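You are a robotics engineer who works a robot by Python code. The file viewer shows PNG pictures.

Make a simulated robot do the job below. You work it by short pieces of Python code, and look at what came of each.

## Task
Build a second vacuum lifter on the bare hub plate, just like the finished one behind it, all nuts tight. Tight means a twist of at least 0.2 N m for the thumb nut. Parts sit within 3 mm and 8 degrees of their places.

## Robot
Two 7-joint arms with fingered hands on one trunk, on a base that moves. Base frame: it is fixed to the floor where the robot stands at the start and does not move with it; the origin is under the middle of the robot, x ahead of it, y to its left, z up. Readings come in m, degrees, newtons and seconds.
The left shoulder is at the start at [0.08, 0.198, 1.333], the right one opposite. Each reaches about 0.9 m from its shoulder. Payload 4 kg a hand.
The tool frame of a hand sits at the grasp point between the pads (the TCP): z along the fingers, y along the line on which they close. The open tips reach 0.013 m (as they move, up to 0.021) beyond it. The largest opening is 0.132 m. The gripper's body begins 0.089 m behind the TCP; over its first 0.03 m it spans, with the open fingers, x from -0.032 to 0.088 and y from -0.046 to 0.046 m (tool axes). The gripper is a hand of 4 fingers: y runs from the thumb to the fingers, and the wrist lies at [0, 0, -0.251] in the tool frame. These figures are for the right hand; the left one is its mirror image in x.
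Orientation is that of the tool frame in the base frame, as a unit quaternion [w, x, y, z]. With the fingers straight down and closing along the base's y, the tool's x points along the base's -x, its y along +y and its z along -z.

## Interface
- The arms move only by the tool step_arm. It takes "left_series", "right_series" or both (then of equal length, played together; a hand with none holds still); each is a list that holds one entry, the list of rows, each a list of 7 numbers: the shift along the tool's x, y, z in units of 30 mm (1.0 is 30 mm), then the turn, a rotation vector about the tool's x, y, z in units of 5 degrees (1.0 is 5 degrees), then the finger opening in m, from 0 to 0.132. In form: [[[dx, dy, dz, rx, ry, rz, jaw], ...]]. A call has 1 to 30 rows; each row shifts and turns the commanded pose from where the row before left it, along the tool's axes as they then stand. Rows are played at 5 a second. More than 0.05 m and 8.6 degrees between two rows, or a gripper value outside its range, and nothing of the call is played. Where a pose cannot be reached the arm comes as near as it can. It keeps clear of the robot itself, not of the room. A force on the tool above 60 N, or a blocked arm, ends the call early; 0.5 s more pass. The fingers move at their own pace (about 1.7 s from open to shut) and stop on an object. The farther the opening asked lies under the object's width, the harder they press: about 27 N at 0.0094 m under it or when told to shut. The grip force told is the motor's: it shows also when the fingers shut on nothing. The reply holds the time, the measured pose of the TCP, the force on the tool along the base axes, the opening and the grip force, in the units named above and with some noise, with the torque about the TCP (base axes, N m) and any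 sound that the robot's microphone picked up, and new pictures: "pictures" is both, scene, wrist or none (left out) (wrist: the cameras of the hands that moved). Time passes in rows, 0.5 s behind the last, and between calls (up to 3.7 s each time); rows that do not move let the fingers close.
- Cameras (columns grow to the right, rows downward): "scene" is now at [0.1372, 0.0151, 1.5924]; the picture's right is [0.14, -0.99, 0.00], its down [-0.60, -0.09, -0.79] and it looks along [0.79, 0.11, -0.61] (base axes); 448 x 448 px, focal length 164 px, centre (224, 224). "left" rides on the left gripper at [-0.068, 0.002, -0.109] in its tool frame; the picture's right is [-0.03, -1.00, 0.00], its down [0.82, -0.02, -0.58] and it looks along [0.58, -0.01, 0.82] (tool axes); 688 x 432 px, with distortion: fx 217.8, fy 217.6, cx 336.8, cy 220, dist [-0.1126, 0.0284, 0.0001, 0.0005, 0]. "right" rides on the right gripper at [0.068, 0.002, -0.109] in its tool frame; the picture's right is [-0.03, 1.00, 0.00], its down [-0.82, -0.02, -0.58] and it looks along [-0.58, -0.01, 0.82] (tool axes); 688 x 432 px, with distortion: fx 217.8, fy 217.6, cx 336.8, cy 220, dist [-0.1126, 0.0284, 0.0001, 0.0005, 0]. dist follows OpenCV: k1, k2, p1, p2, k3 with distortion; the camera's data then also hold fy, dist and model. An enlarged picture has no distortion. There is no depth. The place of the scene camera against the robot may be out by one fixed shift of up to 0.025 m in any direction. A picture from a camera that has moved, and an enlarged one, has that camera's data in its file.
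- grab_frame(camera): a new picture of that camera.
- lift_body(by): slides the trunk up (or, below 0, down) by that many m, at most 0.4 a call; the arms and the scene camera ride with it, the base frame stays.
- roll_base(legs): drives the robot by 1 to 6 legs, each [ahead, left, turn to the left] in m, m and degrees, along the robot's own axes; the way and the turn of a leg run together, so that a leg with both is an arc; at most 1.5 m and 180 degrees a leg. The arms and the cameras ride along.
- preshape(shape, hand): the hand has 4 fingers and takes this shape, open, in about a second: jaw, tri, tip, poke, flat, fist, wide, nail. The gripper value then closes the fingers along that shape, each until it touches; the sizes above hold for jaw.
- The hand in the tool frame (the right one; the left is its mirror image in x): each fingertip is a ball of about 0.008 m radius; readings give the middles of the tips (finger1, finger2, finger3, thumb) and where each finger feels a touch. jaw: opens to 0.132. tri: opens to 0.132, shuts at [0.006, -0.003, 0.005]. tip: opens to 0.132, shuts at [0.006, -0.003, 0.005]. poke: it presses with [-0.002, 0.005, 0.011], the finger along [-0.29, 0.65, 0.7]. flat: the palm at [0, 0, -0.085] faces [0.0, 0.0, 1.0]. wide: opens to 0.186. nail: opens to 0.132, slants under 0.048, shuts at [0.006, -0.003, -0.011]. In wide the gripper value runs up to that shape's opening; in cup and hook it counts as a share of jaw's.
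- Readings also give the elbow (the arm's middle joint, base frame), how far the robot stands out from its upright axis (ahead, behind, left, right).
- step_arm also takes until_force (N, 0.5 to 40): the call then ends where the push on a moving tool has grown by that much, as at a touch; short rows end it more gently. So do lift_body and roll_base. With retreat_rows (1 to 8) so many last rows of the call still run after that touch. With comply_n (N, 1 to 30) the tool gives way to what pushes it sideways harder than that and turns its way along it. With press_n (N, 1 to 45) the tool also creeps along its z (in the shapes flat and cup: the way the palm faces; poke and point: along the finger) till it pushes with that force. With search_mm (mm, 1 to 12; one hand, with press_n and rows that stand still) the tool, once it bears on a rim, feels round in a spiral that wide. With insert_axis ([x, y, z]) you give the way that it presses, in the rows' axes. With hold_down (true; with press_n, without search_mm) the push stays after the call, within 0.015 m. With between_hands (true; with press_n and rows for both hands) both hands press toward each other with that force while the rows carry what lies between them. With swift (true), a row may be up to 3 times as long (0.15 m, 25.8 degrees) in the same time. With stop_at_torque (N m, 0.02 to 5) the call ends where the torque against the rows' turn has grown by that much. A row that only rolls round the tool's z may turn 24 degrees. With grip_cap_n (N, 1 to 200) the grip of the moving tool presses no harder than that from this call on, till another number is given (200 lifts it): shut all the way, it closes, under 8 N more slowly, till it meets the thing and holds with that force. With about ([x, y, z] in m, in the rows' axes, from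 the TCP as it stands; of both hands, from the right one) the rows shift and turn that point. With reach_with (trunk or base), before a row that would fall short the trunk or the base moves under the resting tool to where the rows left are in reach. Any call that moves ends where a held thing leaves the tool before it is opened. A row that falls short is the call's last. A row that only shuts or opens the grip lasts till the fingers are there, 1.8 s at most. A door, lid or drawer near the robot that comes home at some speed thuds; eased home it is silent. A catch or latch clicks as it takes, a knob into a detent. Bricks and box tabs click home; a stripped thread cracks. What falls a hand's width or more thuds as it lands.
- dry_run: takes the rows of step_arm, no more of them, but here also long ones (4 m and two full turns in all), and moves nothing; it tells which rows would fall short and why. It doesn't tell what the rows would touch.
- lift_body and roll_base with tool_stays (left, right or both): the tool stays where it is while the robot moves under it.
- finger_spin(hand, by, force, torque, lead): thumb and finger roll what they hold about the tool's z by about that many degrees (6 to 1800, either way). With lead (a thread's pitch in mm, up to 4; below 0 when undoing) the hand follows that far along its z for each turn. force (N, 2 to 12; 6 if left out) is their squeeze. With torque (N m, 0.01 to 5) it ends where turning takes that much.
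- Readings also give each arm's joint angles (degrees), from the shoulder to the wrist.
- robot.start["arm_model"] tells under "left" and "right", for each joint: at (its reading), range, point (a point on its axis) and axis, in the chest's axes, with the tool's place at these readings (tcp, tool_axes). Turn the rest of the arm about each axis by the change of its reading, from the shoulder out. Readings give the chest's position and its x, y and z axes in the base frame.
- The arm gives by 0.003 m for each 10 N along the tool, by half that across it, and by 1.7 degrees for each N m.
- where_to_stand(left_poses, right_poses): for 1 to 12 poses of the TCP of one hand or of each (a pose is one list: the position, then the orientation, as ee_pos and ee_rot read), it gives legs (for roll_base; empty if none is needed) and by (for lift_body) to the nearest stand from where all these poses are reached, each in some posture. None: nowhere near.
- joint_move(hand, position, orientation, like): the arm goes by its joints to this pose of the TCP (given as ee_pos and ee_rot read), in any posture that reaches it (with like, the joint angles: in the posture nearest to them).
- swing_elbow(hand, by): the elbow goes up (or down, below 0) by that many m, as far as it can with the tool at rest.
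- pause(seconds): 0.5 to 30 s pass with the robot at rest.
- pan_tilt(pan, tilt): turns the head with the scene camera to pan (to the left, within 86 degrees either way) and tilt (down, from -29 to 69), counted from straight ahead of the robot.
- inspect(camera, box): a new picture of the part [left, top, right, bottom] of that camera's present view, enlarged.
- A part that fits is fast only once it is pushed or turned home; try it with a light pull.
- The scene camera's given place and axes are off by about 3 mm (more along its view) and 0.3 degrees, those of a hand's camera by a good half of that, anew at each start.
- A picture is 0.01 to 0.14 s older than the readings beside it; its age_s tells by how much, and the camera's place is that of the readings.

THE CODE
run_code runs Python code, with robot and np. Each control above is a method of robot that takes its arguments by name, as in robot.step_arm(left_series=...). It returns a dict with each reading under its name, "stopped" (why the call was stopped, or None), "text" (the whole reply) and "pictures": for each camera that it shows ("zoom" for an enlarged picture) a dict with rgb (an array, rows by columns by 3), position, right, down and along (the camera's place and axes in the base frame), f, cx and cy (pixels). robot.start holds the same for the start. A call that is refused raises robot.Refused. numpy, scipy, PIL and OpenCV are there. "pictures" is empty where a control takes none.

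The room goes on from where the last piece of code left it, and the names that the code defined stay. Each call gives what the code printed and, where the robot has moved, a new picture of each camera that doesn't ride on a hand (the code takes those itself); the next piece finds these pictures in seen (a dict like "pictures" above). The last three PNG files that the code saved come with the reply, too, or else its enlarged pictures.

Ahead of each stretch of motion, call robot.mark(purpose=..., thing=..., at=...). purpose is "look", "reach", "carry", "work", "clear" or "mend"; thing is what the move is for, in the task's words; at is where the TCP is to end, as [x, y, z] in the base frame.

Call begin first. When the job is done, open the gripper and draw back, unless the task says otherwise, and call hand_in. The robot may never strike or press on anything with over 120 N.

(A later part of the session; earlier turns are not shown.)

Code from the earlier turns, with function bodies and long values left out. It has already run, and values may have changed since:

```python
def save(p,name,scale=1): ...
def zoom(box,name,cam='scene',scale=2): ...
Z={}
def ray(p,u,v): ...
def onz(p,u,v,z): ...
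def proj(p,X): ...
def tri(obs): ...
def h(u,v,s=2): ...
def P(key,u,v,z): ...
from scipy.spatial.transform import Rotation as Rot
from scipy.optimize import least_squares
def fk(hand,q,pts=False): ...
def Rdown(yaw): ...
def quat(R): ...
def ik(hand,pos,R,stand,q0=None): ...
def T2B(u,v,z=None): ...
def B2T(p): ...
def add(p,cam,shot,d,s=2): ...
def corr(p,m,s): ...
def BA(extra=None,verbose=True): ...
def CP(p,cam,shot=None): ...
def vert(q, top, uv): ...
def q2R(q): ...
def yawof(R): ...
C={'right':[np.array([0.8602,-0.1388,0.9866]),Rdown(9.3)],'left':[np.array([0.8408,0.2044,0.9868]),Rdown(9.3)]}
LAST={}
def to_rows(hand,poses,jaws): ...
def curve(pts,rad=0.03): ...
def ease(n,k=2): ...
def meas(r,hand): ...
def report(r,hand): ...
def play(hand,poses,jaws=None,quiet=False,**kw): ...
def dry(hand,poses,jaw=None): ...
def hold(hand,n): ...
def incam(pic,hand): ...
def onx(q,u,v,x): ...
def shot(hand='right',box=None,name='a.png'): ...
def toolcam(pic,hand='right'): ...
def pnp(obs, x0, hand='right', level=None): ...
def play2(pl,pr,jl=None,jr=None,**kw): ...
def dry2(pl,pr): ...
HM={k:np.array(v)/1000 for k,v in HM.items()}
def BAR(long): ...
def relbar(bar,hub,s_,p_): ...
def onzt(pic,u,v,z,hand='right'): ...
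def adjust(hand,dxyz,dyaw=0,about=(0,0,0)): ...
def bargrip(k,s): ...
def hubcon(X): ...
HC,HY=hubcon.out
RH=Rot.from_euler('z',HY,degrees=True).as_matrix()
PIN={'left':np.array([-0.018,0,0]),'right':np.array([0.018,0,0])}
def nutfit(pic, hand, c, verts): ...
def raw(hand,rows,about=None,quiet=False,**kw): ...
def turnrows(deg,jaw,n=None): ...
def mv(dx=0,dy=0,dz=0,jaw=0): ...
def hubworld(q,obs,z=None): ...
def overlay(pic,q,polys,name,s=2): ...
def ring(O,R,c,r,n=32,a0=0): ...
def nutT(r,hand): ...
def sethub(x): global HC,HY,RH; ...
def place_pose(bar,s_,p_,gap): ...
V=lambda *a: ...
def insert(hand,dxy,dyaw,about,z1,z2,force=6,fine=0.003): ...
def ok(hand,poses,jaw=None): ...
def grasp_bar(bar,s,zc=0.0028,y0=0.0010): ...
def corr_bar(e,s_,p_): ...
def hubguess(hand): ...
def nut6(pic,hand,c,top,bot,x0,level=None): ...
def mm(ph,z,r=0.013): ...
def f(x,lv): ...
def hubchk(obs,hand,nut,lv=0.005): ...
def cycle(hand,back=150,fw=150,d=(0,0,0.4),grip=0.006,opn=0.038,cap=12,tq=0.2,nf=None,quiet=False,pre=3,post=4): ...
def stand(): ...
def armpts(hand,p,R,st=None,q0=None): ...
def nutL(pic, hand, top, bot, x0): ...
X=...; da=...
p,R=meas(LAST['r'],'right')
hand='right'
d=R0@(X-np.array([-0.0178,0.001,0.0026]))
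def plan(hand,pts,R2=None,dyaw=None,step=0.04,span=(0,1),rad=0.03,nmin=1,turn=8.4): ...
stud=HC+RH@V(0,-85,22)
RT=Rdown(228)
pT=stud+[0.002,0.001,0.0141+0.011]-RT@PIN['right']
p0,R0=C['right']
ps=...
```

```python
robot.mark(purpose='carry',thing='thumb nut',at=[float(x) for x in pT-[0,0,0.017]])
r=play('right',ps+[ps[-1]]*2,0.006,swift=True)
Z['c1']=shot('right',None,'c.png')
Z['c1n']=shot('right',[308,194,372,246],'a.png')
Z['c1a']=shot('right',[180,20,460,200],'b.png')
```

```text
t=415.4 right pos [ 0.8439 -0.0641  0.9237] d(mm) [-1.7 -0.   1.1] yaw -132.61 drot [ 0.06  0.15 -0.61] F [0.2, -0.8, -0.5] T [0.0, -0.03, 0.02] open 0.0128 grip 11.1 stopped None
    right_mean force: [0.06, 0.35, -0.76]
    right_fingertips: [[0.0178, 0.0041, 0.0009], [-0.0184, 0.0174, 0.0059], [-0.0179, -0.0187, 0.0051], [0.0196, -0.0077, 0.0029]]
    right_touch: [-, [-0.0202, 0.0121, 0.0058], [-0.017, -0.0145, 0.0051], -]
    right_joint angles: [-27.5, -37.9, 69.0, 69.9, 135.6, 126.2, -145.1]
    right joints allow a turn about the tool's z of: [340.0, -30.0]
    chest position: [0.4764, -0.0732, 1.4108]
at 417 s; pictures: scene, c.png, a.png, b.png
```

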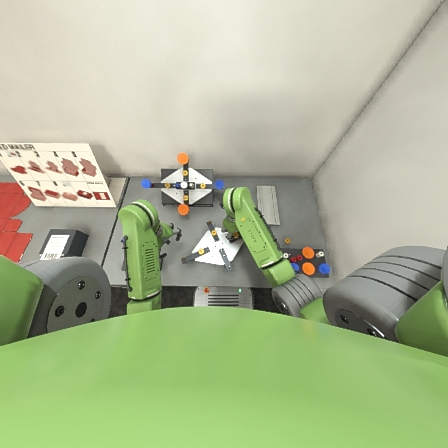

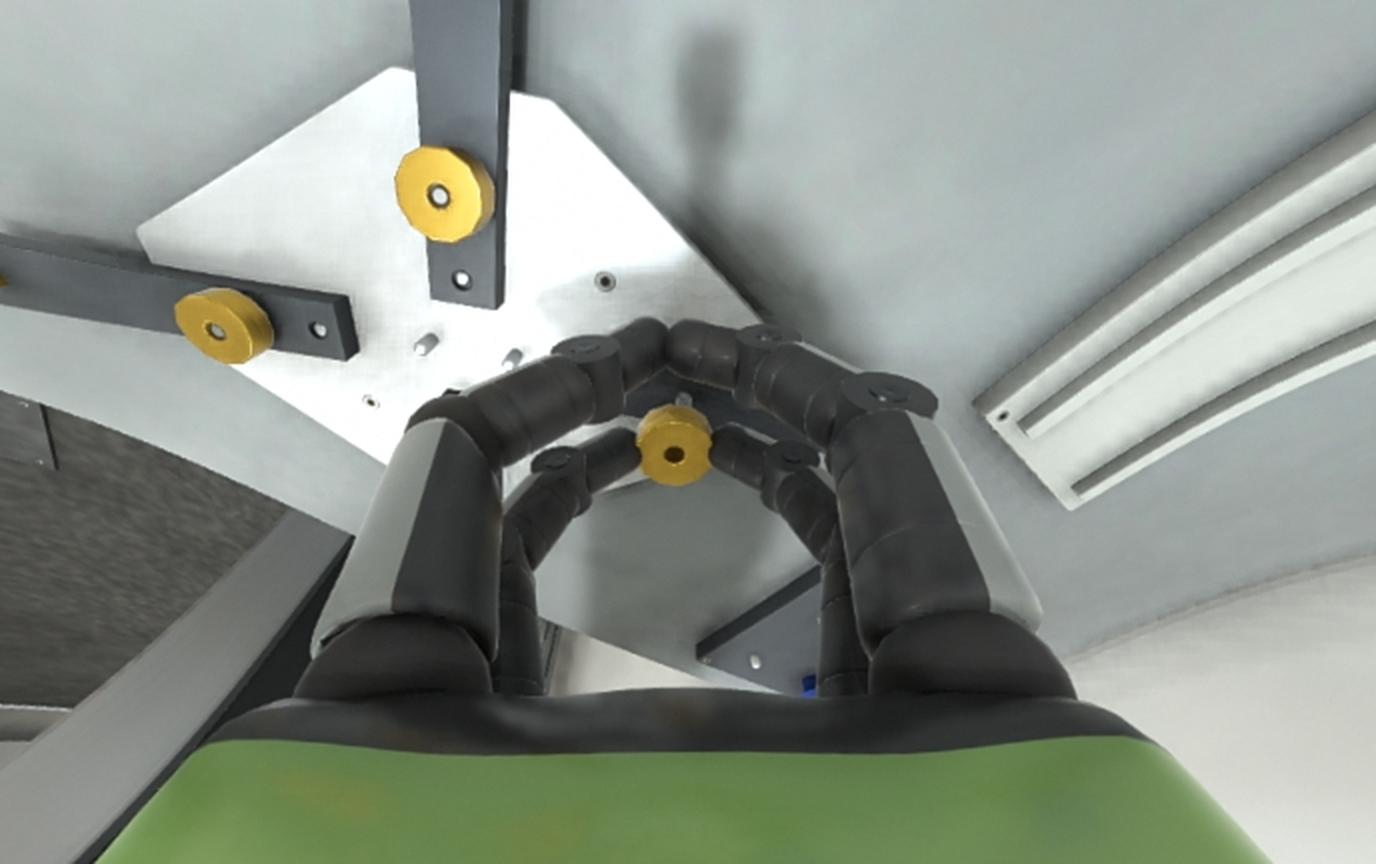

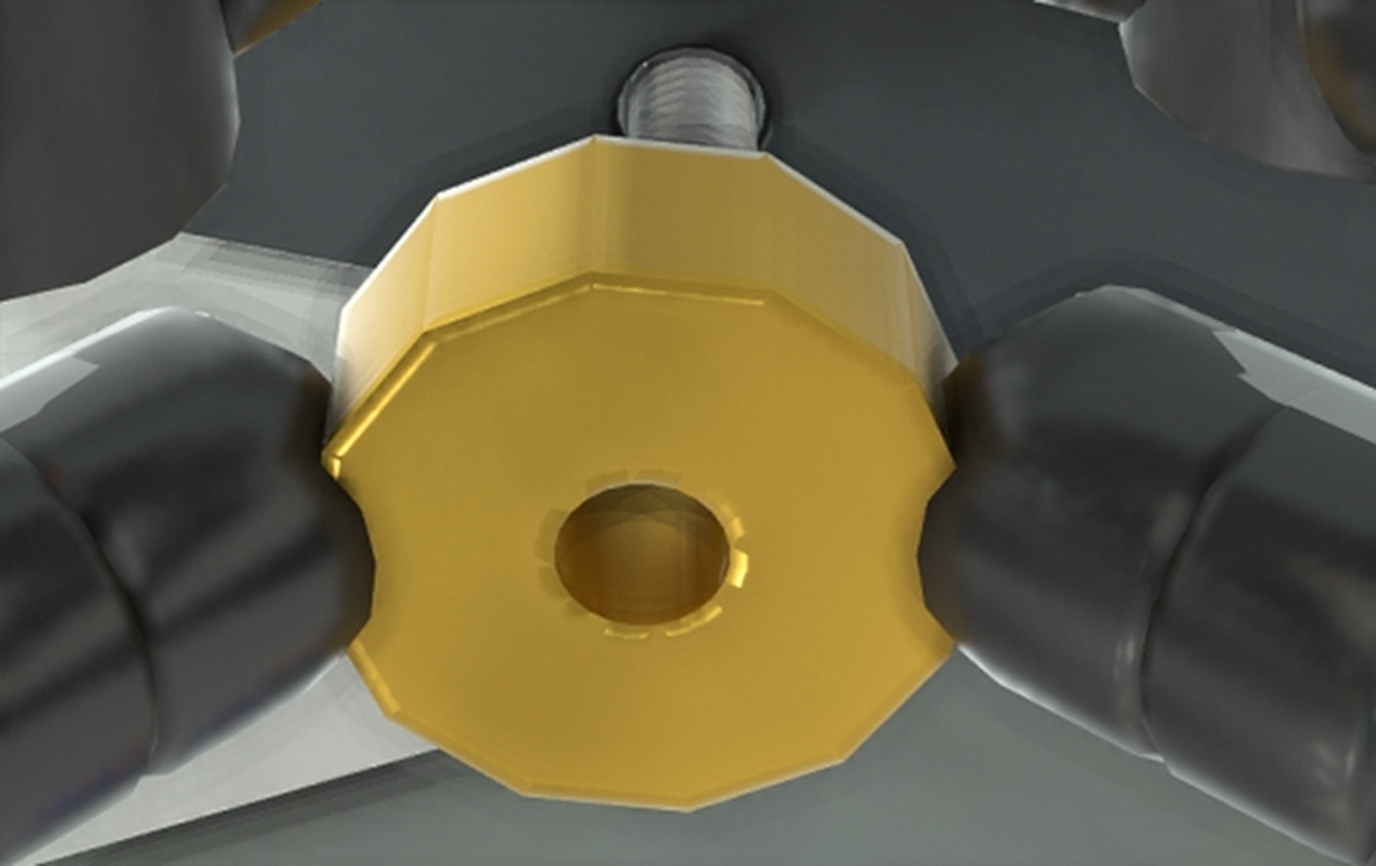

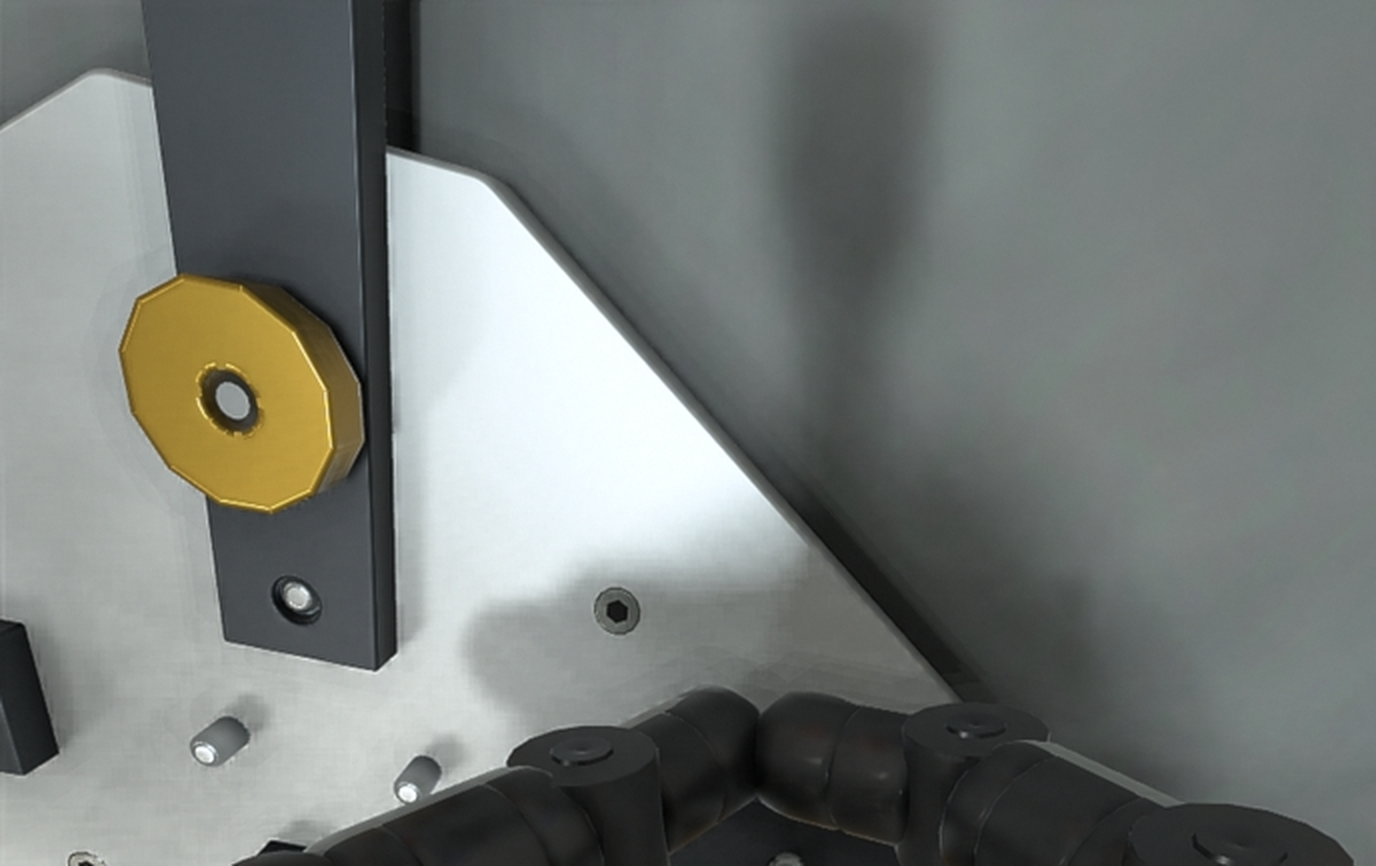

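```python
A_=Z['c1a']; B_=Z['c1']; N_=Z['c1n']
O,Rh=hubchk([(A_,HM['sB'],233,400),(A_,HM['pB'],297,595),(A_,HM['scrB'],617,611),(A_,HM['cL'],205,753),(A_,HM['cR'],408,793),(B_,HM['sL'],217,331),(B_,HM['pL'],319,329),(B_,HM['scrF'],371,401),(N_,V(0,-85,10),692,108)],'right',(0,-85))
Xn,da=nutL(N_,'right',{-15:(592,273),15:(773,289),45:(917,380),135:(846,760),165:(691,811),195:(525,796),225:(388,714),-45:(424,333),-75:(322,454)},{-15:(595,134),15:(766,151),45:(902,242),-45:(438,194),-75:(341,313)},[-0.018,0,0.003])
print(((O+Rh@V(0,-85,22))-Xn-V(0,0,12))*1000)
```

```text
pnp [  1.28 -80.24  49.06] yaw,tilt [166.15  -0.39   0.1 ] rms 0.61
stud at bar top [-19.09   2.22  38.54] hub world [ 0.7856 -0.0088  0.8748] 33.54
nut top [-18.37  -0.08   2.23] turn 7.9 rms 1.66
[-0.7388  2.2152 12.3115]
at 417 s; pictures: none, as the robot has not moved
```

```python
p,R=meas(LAST['r'],'right')
r=insert('right',R@V(-0.75,2.3,0),0,PIN['right'],0.009,0.0205,force=3.5,fine=0.0025)
Z['c2n']=shot('right',[308,194,372,246],'a.png')
Z['c2a']=shot('right',[80,60,340,220],'b.png')
```

```text
t=420.8 right pos [ 0.8444 -0.066   0.9047] d(mm) [-2.4  0.2  2.6] yaw -132.61 drot [ 0.12  0.3  -0.61] F [-1.8, -2.8, -0.9] T [0.01, -0.02, 0.01] open 0.0128 grip 10.7 stopped stopped in row 7 (right hand): the force on the tool changed by as much as was asked; the commanded pose now lies on the row's line, as far along as the tool got
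    right_fingertips: [[0.0178, 0.0041, 0.0009], [-0.0184, 0.0174, 0.0059], [-0.0179, -0.0187, 0.0051], [0.0196, -0.0077, 0.0029]]
    right_touch: [-, [-0.02, 0.0127, 0.0065], [-0.017, -0.0139, 0.0049], -]
    right_joint angles: [-27.1, -36.3, 65.6, 69.2, 137.9, 122.4, -143.3]
    right joints allow a turn about the tool's z of: [330.0, -30.0]
    chest position: [0.4774, -0.0734, 1.4099]
    stopped in row 7 (right hand): the force on the tool changed by as much as was asked; the commanded pose now lies on the row's line, as far along as the tool got
at 422 s; pictures: scene, a.png, b.png
```

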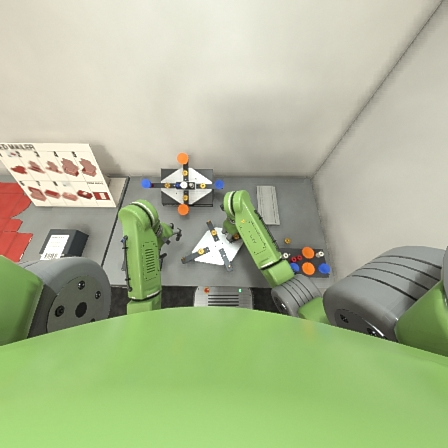

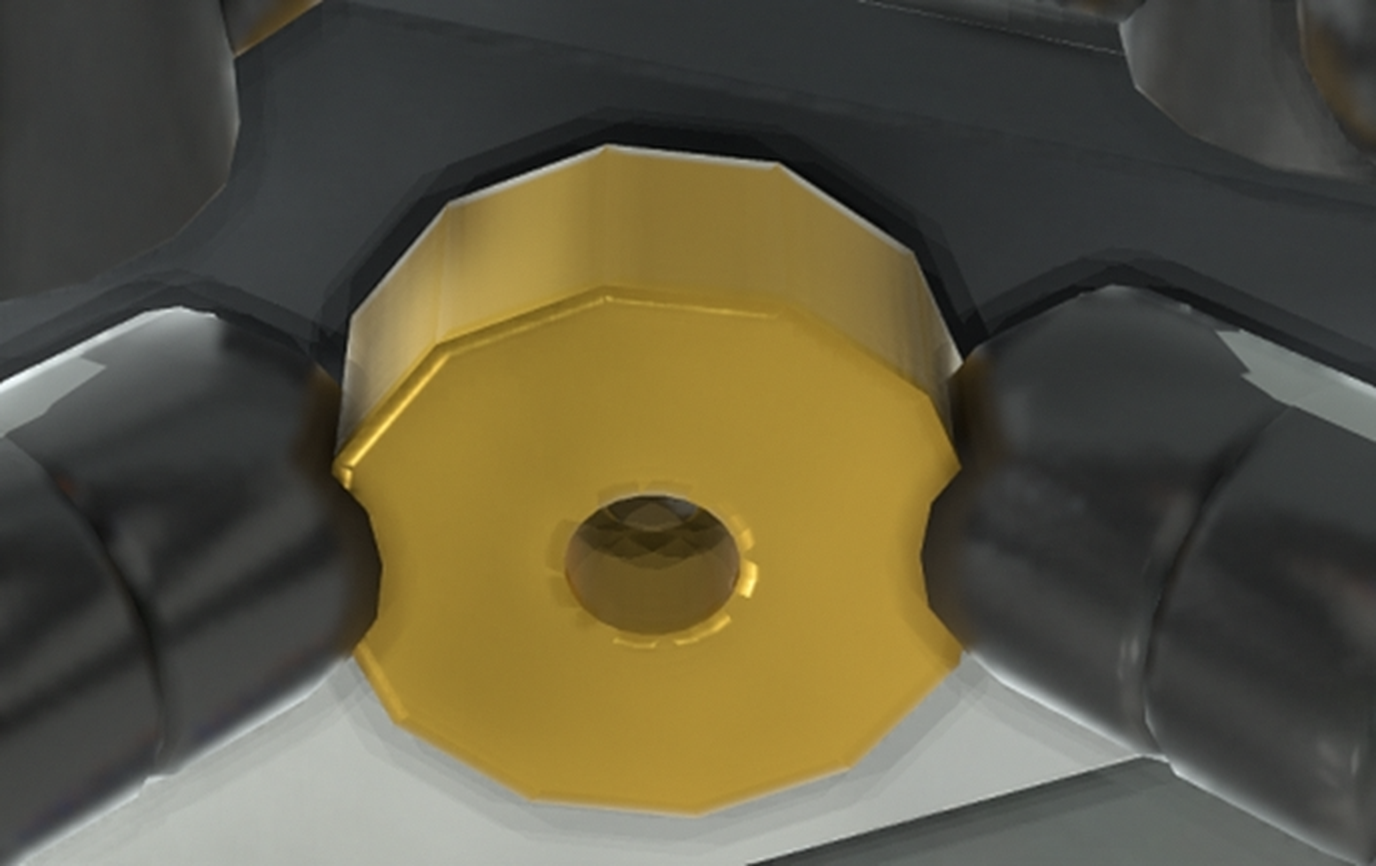

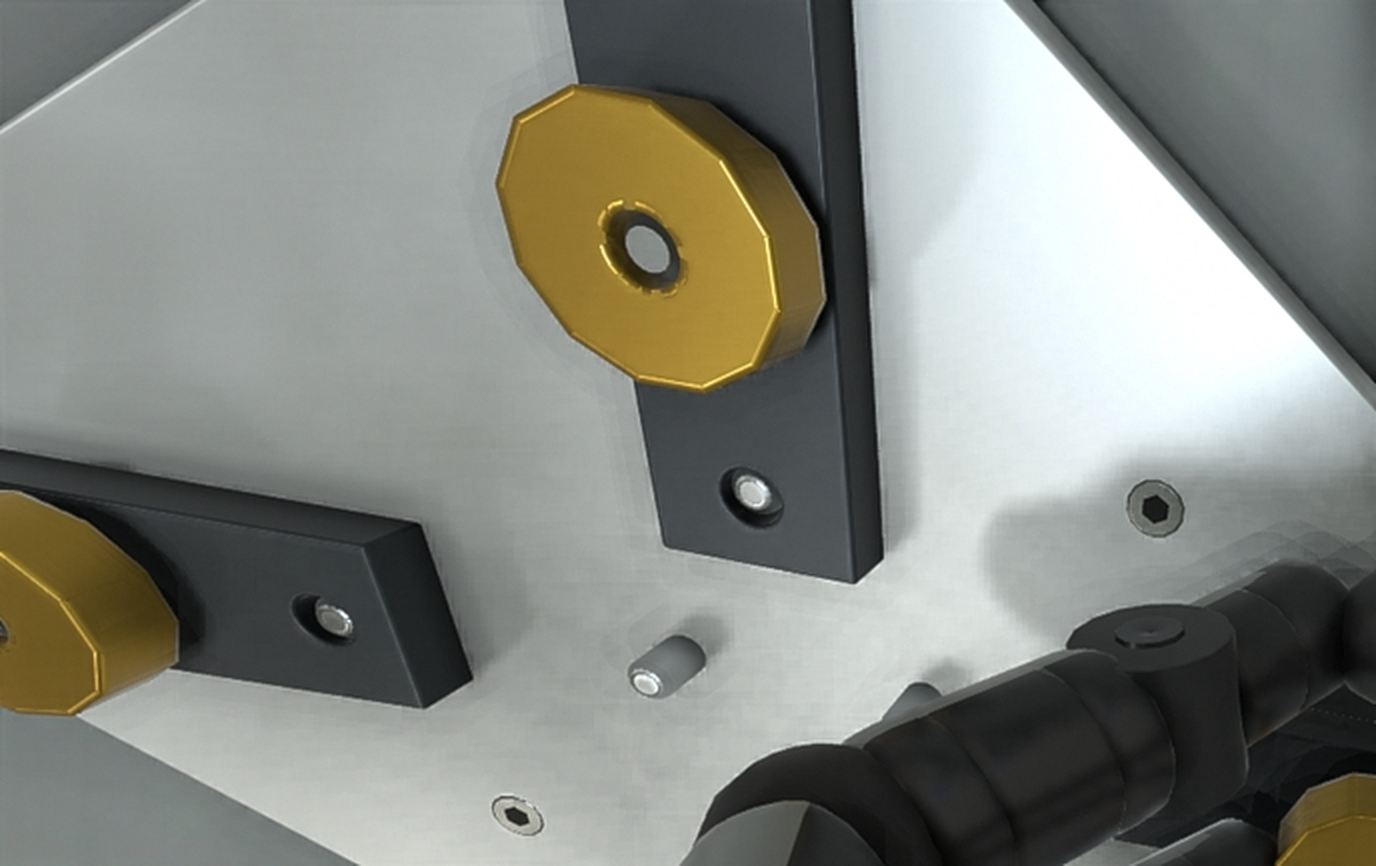

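```python
A_=Z['c2a']
O,Rh=hubchk([(A_,HM['sB'],648,249),(A_,HM['pB'],752,492),(A_,HM['scrB'],1155,508),(A_,HM['cL'],646,683),(A_,HM['pL'],334,620),(A_,HM['scrF'],517,816)],'right',(0,-85))
def stroke(hand,deg,grip=0.006,d=(0,0,0),cap=12,tq=0.18):
    rows=turnrows(deg,grip); rows[0][:2]=[d[0]/30,d[1]/30]; k=int(round(d[2]*10))
    for i in range(k): rows[1+(i*(len(rows)-2))//k][2]+=0.1/30
    r=raw(hand,rows,about=PIN[hand],grip_cap_n=cap,stop_at_torque=tq,swift=True,quiet=True); p,R=meas(r,hand)
    if r['stopped']: C[hand]=[p,Rdown(yawof(R))]
    print(r['t'],'z',p[2],'yaw',round(yawof(R),1),'Ftool',(R.T@r[hand+'_ft_force']).round(1),'T',nutT(r,hand),'grip',r[hand+'_grasp_force'],r[hand+'_opening'],r['stopped'],[l for l in r['text'].split('\n') if 'sound' in l or 'heard' in l]); return r
def regrip(hand,back,d=(0,0,0),grip=0.006,opn=0.038,cap=12):
    tb=turnrows(-back,opn); tb[0][:3]=[d[0]/30,d[1]/30,d[2]/30]
    r=raw(hand,mv(jaw=opn)*3+tb+mv(jaw=grip)*3,about=PIN[hand],grip_cap_n=cap,swift=True,quiet=True); p,R=meas(r,hand)
    print('  regrip yaw',round(yawof(R),1),'Ftool',(R.T@r[hand+'_ft_force']).round(1),r[hand+'_opening'],r['stopped']); return r
robot.mark(purpose='work',thing='thumb nut',at=[float(x) for x in adjust('right',[0,0,0],-320,PIN['right'])[0]])
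r=stroke('right',320,d=(-0.7,-0.5,0.5))
Z['c3']=shot('right',None,'b.png')
Z['c3n']=shot('right',[288,180,392,260],'a.png')
```

```text
pnp [  2.23 -82.23  30.18] yaw,tilt [166.15  -0.16   0.24] rms 0.46
stud at bar top [-18.16   0.27  20.03] hub world [ 0.7852 -0.0086  0.8749] 33.54
425.1 z 0.904 yaw -92.8 Ftool [-1.3  0.1  0.4] T 0.049 grip 12.0 0.0129 None []
at 426 s; pictures: scene, b.png, a.png
```

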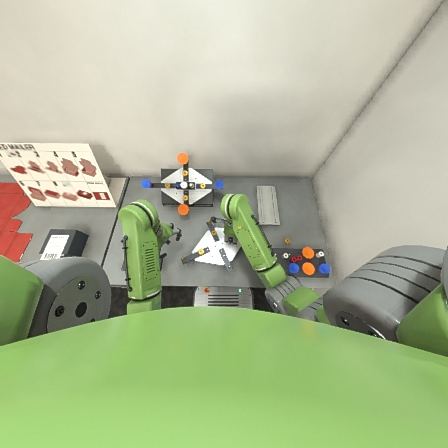

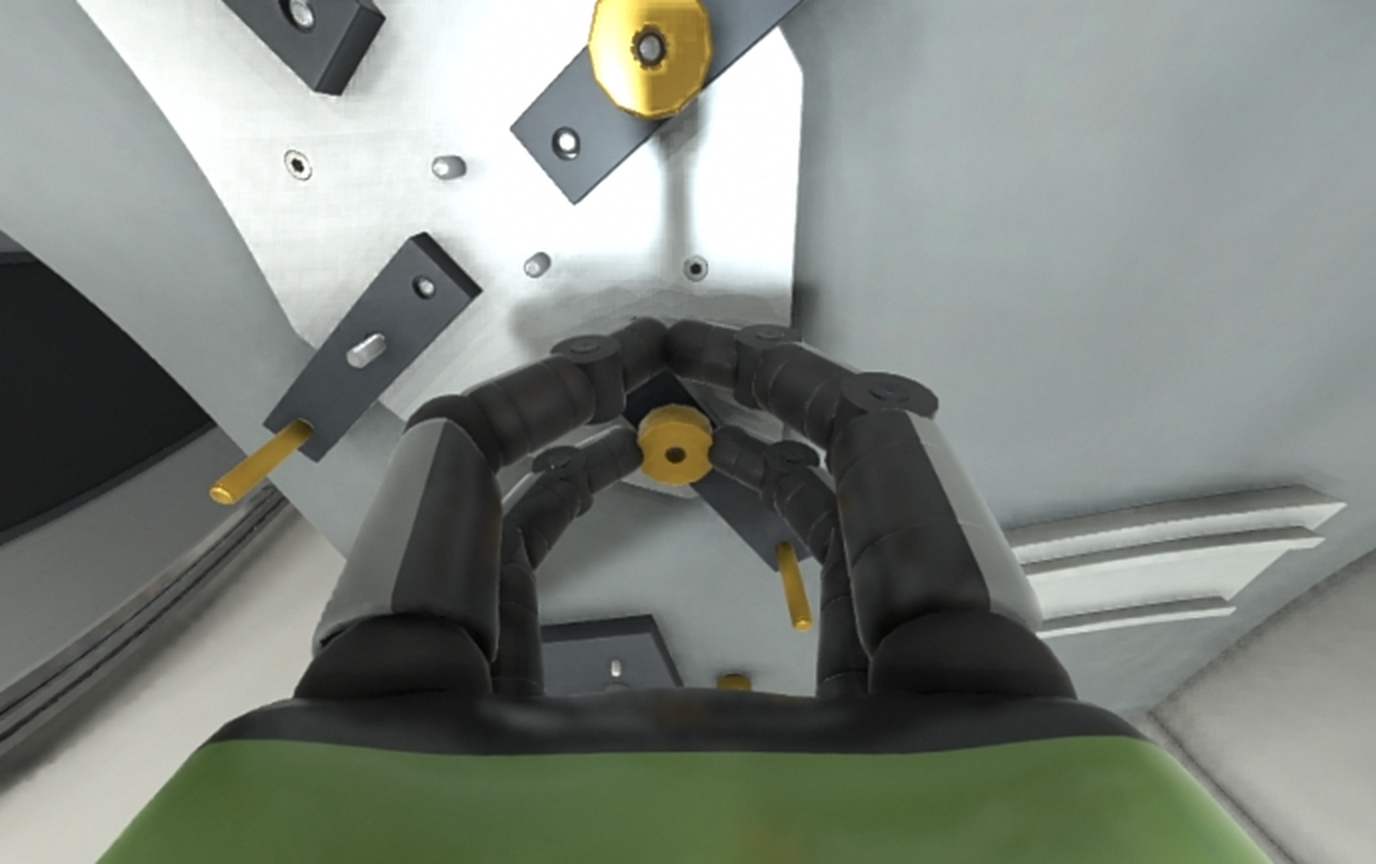

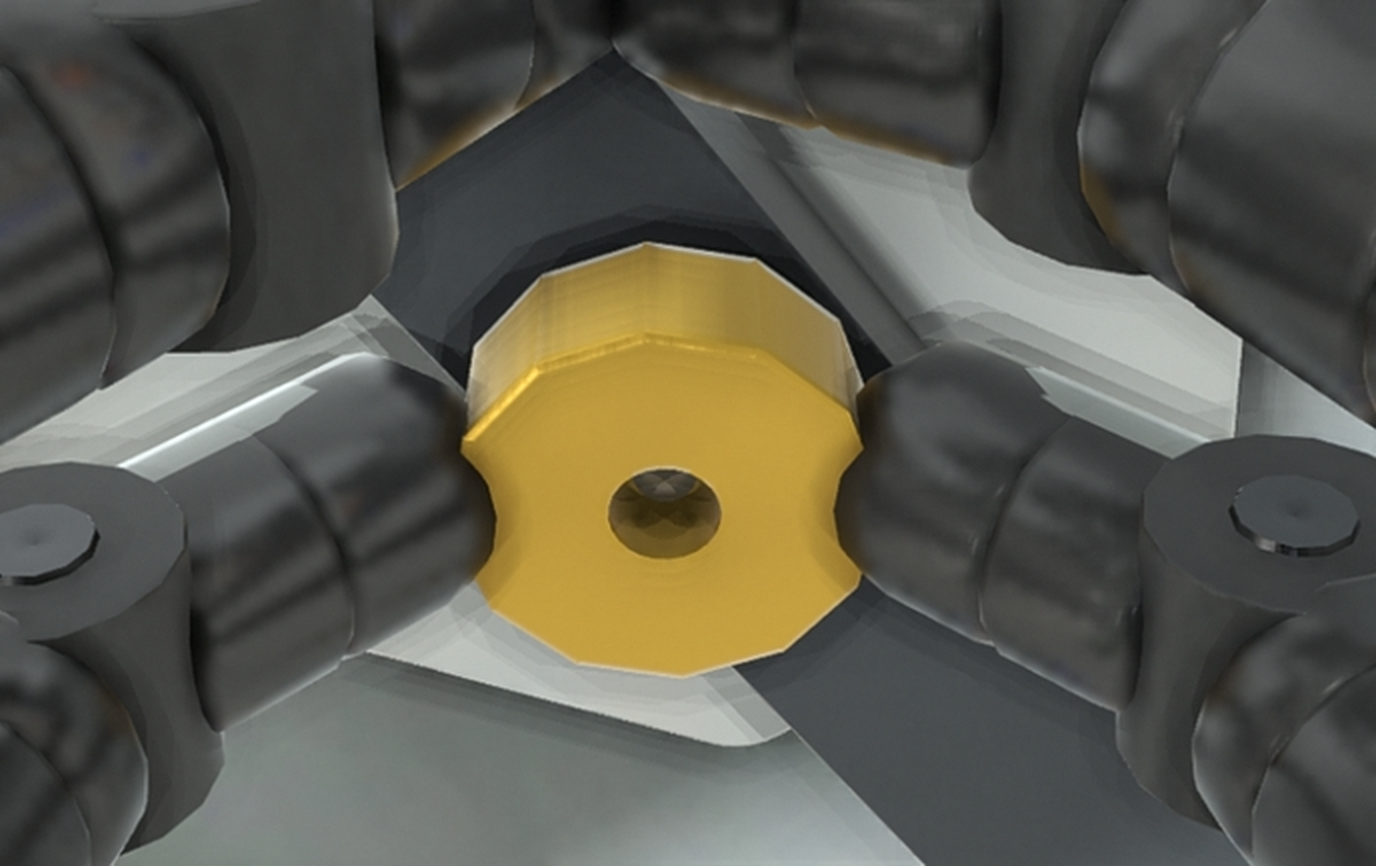

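```python
for i,(b,d) in enumerate([(322,(0,-0.7,0.3)),(320,(0,0,0.3)),(320,(0,0,0.3))]):
    r=regrip('right',b,d=d)
    if r['stopped'] or np.linalg.norm(r['right_ft_force'][:2])>6: break
    r=stroke('right',320,d=(0,0,0.6),tq=0.15)
    if r['stopped'] or np.linalg.norm(r['right_ft_force'][:2])>5: break
Z['c4']=shot('right',[130,10,400,190],'b.png')
Z['c4n']=shot('right',[288,180,392,260],'a.png')
```

```text
regrip yaw -130.7 Ftool [-0.8 -0.1  1.2] 0.0114 None
441.0 z 0.9025 yaw -90.8 Ftool [1.5 0.1 2.9] T 0.019 grip 11.7 0.0112 None []
  regrip yaw -130.7 Ftool [-0.2 -1.8 -0.3] 0.0126 None
454.7 z 0.902 yaw -90.8 Ftool [ 1.4 -2.1 -0.8] T 0.038 grip 12.5 0.0122 None []
  regrip yaw -130.7 Ftool [-1.  -2.3  1.3] 0.0181 None
468.1 z 0.9008 yaw -91.0 Ftool [-1.9 -2.   1.4] T 0.025 grip 12.5 0.0185 None []
at 469 s; pictures: scene, b.png, a.png
```

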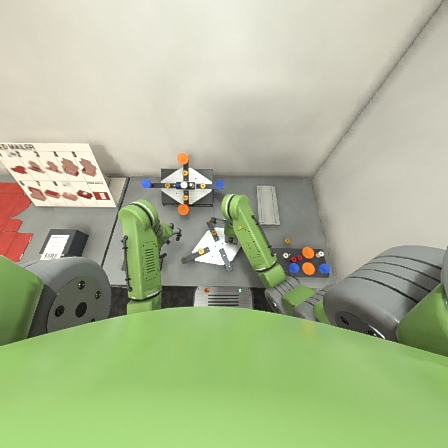

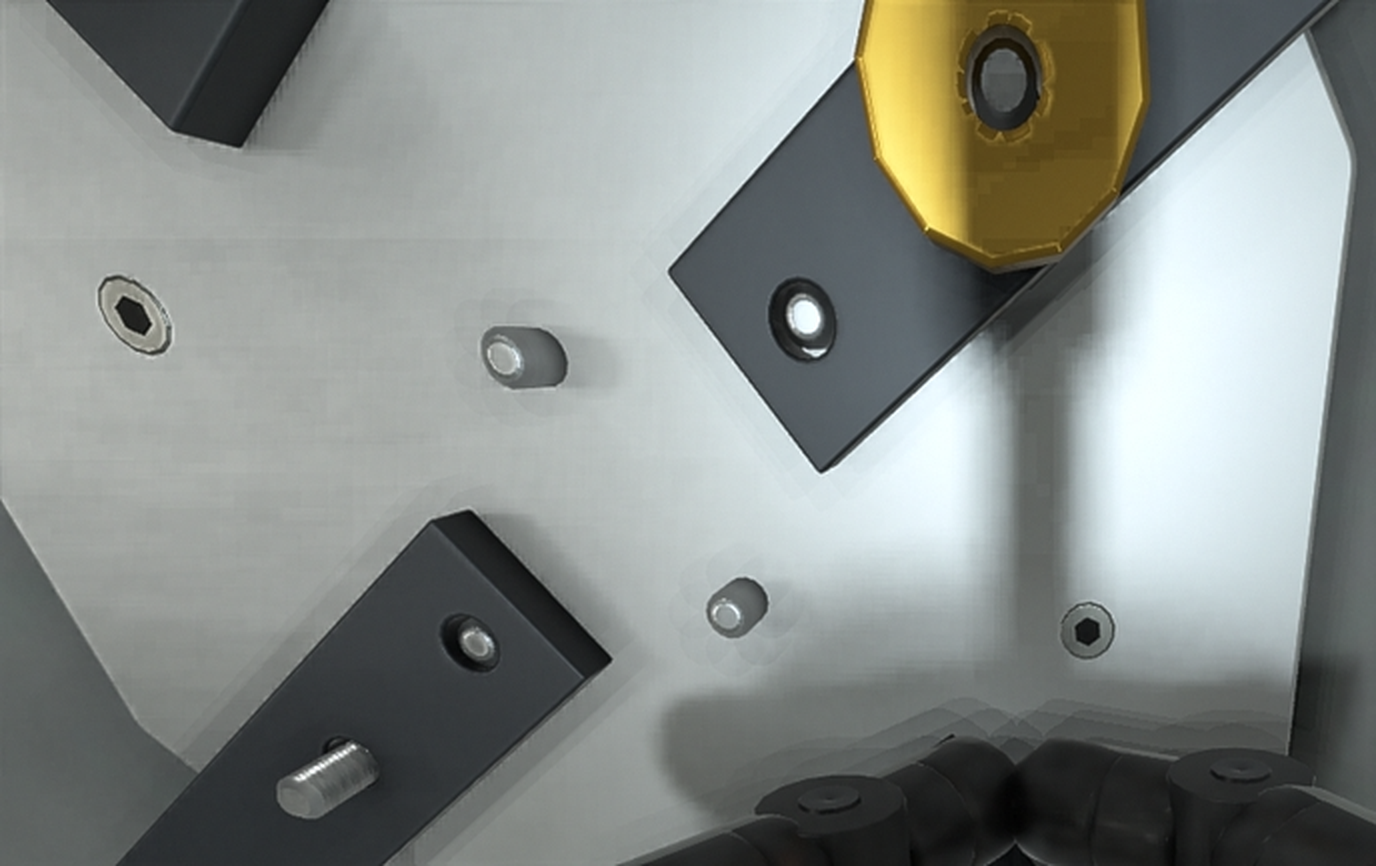

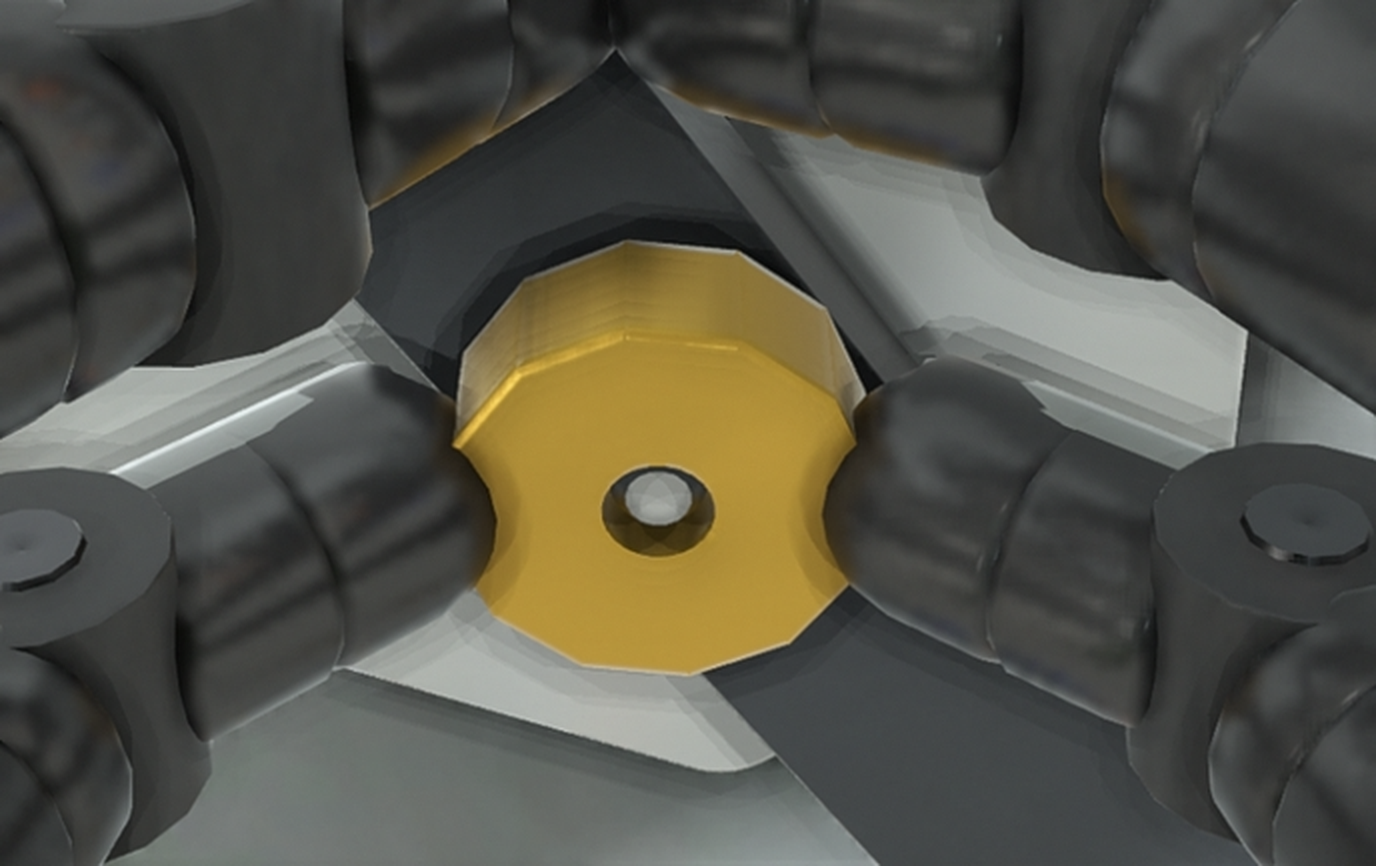

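```python
A_=Z['c4']
O,Rh=hubchk([(A_,HM['sB'],1003,80),(A_,HM['pB'],805,314),(A_,HM['scrB'],1087,631),(A_,HM['cL'],503,357),(A_,HM['cR'],726,614),(A_,HM['pF'],476,641),(A_,HM['sF'],293,798),(A_,HM['scrF'],134,315)],'right',(0,-85))
s_=(O+Rh@V(0,-85,10))*1000
d=(np.clip(s_[0]+17.8,-0.8,0.8),-1.2,float(np.clip(s_[2]-15.8,0,0.6))); print(d)
r=regrip('right',325.5,d=d,grip=0.002,cap=24)
if not r['stopped'] and np.linalg.norm(r['right_ft_force'][:2])<7:
    rows=[[0,0,0,0,0,x/5,0.002] for x in [8,16,20,20,20,20,18,16,14,12]+[10]*15]
    r=raw('right',rows,about=PIN['right'],stop_at_torque=0.24,swift=True); p,R=meas(r,'right')
    if r['stopped']: C['right']=[p,Rdown(yawof(R))]
    print(nutT(r,'right'))
Z['c5']=shot('right',None,'b.png')
Z['c5n']=shot('right',[288,180,392,260],'a.png')
```

```text
pnp [ 52.49 -48.25  26.92] yaw,tilt [124.35  -0.26  -0.34] rms 0.64
stud at bar top [-17.62  -0.34  16.28] hub world [ 0.7879 -0.0086  0.8741] 33.38
(np.float64(0.17984419070124247), -1.2, 0.4791866715924691)
  regrip yaw -125.3 Ftool [ 0.2 -0.6  1.8] 0.0042 None
t=483.5 right pos [ 0.8179 -0.0682  0.8997] d(mm) [-2.2 -2.1 -1.3] yaw -39.01 drot [-0.1   0.05  9.49] F [-1.8, -0.7, 0.5] T [0.0, -0.01, 0.11] open 0.004 grip 23.9 stopped stopped in row 22 (right hand): the torque grew by the amount asked; the commanded pose is now the measured one
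    right_fingertips: [[0.0175, 0.0063, 0.0041], [-0.0181, 0.0169, 0.0039], [-0.018, -0.016, 0.005], [0.0181, -0.0029, 0.0038]]
    right_touch: [-, [-0.0192, 0.0116, 0.0052], [-0.0179, -0.0128, 0.0048], -]
    right_joint angles: [-29.8, -15.2, 17.6, 107.4, 124.6, 142.0, 112.6]
    right joints allow a turn about the tool's z of: [60.0, -300.0]
    chest position: [0.4757, -0.0735, 1.4104]
    stopped in row 22 (right hand): the torque grew by the amount asked; the commanded pose is now the measured one
0.14
at 483 s; pictures: scene, b.png, a.png
```

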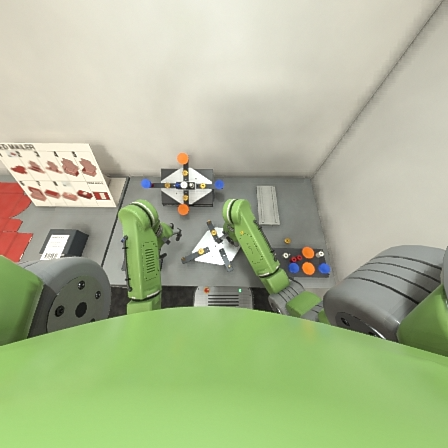

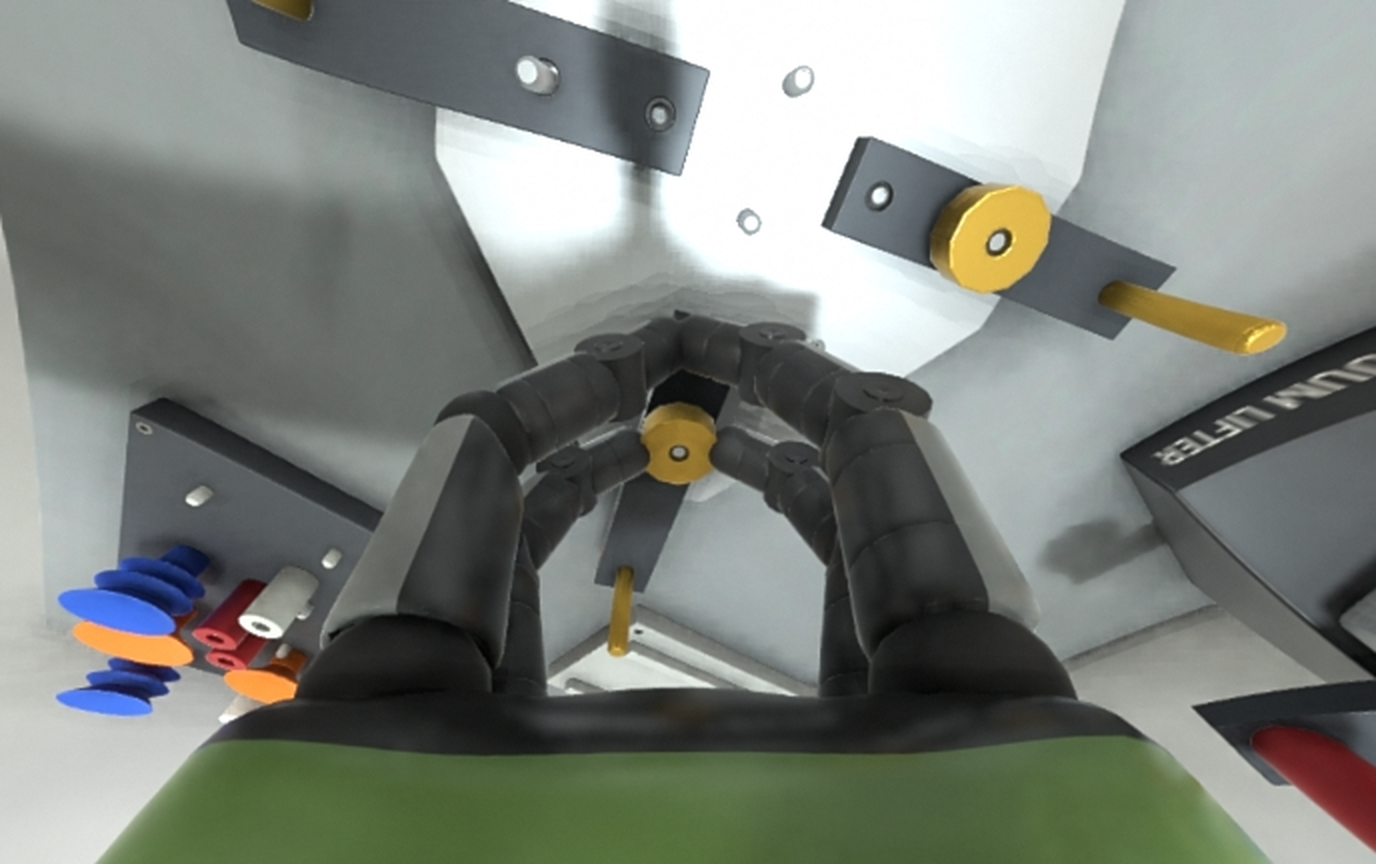

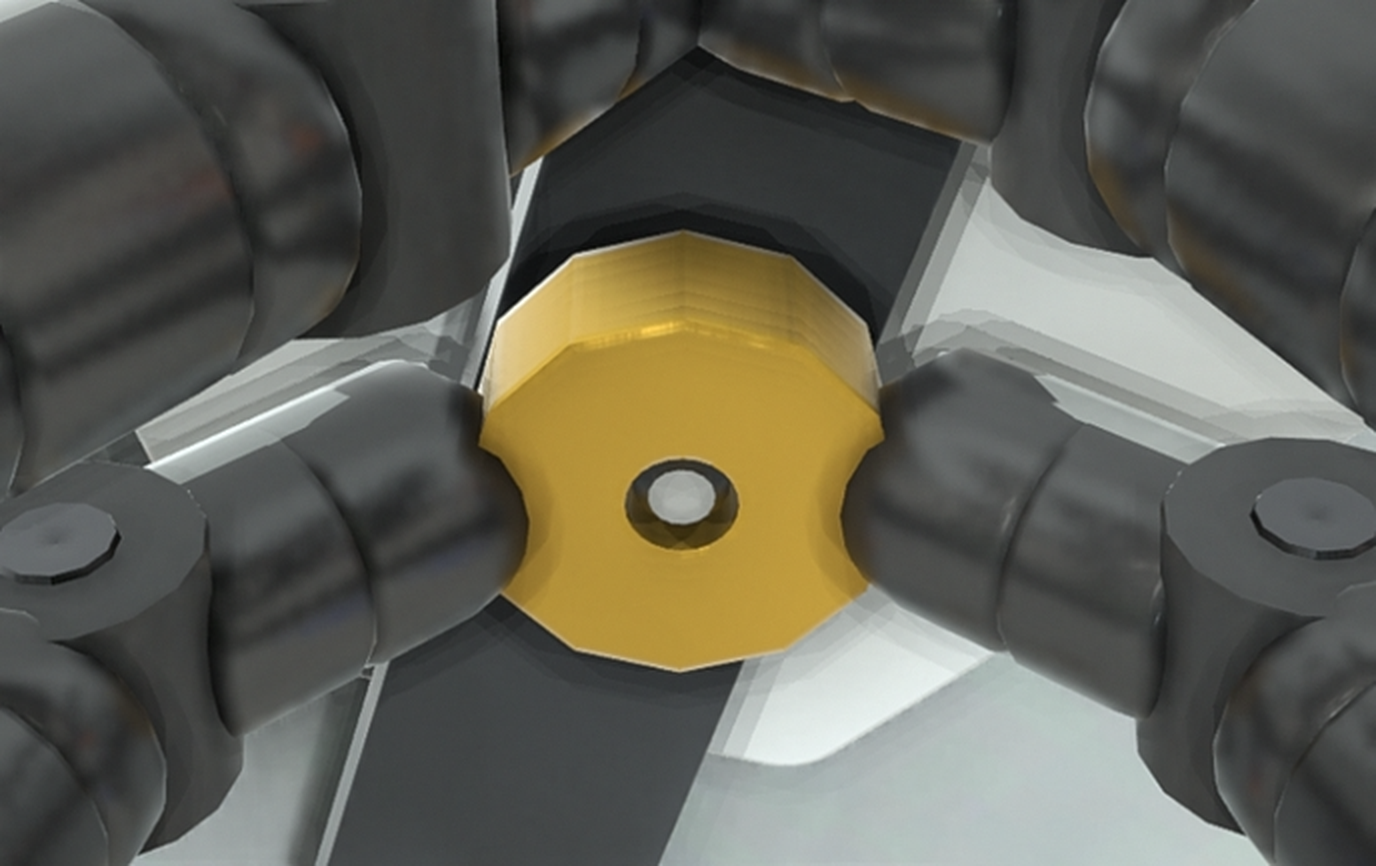

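```python
r=raw('right',[[0,0,0,0,0,0.4,0.002]]*20,about=PIN['right'],grip_cap_n=28,stop_at_torque=0.21)
p,R=meas(r,'right'); 
if r['stopped']: C['right']=[p,Rdown(yawof(R))]
print(nutT(r,'right'))
Z['c6']=shot('right',[230,10,560,190],'b.png')
Z['c6n']=shot('right',[288,180,392,260],'a.png')
Z['c6t']=shot('right',[10,180,200,370],'c.png')
```

```text
t=488.4 right pos [ 0.8238 -0.0639  0.8989] d(mm) [-0.5 -0.7 -0.8] yaw -62.52 drot [-0.23  0.28  2.49] F [-1.2, -2.1, 1.0] T [-0.02, 0.01, 0.29] open 0.0049 grip 27.0 stopped stopped in row 13 (right hand): the torque grew by the amount asked; the commanded pose is now the measured one
    right_fingertips: [[0.0175, 0.0063, 0.0041], [-0.0181, 0.0169, 0.0039], [-0.0181, -0.0165, 0.0055], [0.0181, -0.0029, 0.0038]]
    right_touch: [-, [-0.0189, 0.012, 0.004], [-0.0178, -0.0138, 0.0049], -]
    right_joint angles: [-29.9, -12.3, 14.8, 107.7, 123.8, 143.0, 135.5]
    right joints allow a turn about the tool's z of: [30.0, -320.0]
    chest position: [0.4762, -0.0734, 1.4104]
    stopped in row 13 (right hand): the torque grew by the amount asked; the commanded pose is now the measured one
0.327
at 488 s; pictures: scene, b.png, a.png, c.png
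```

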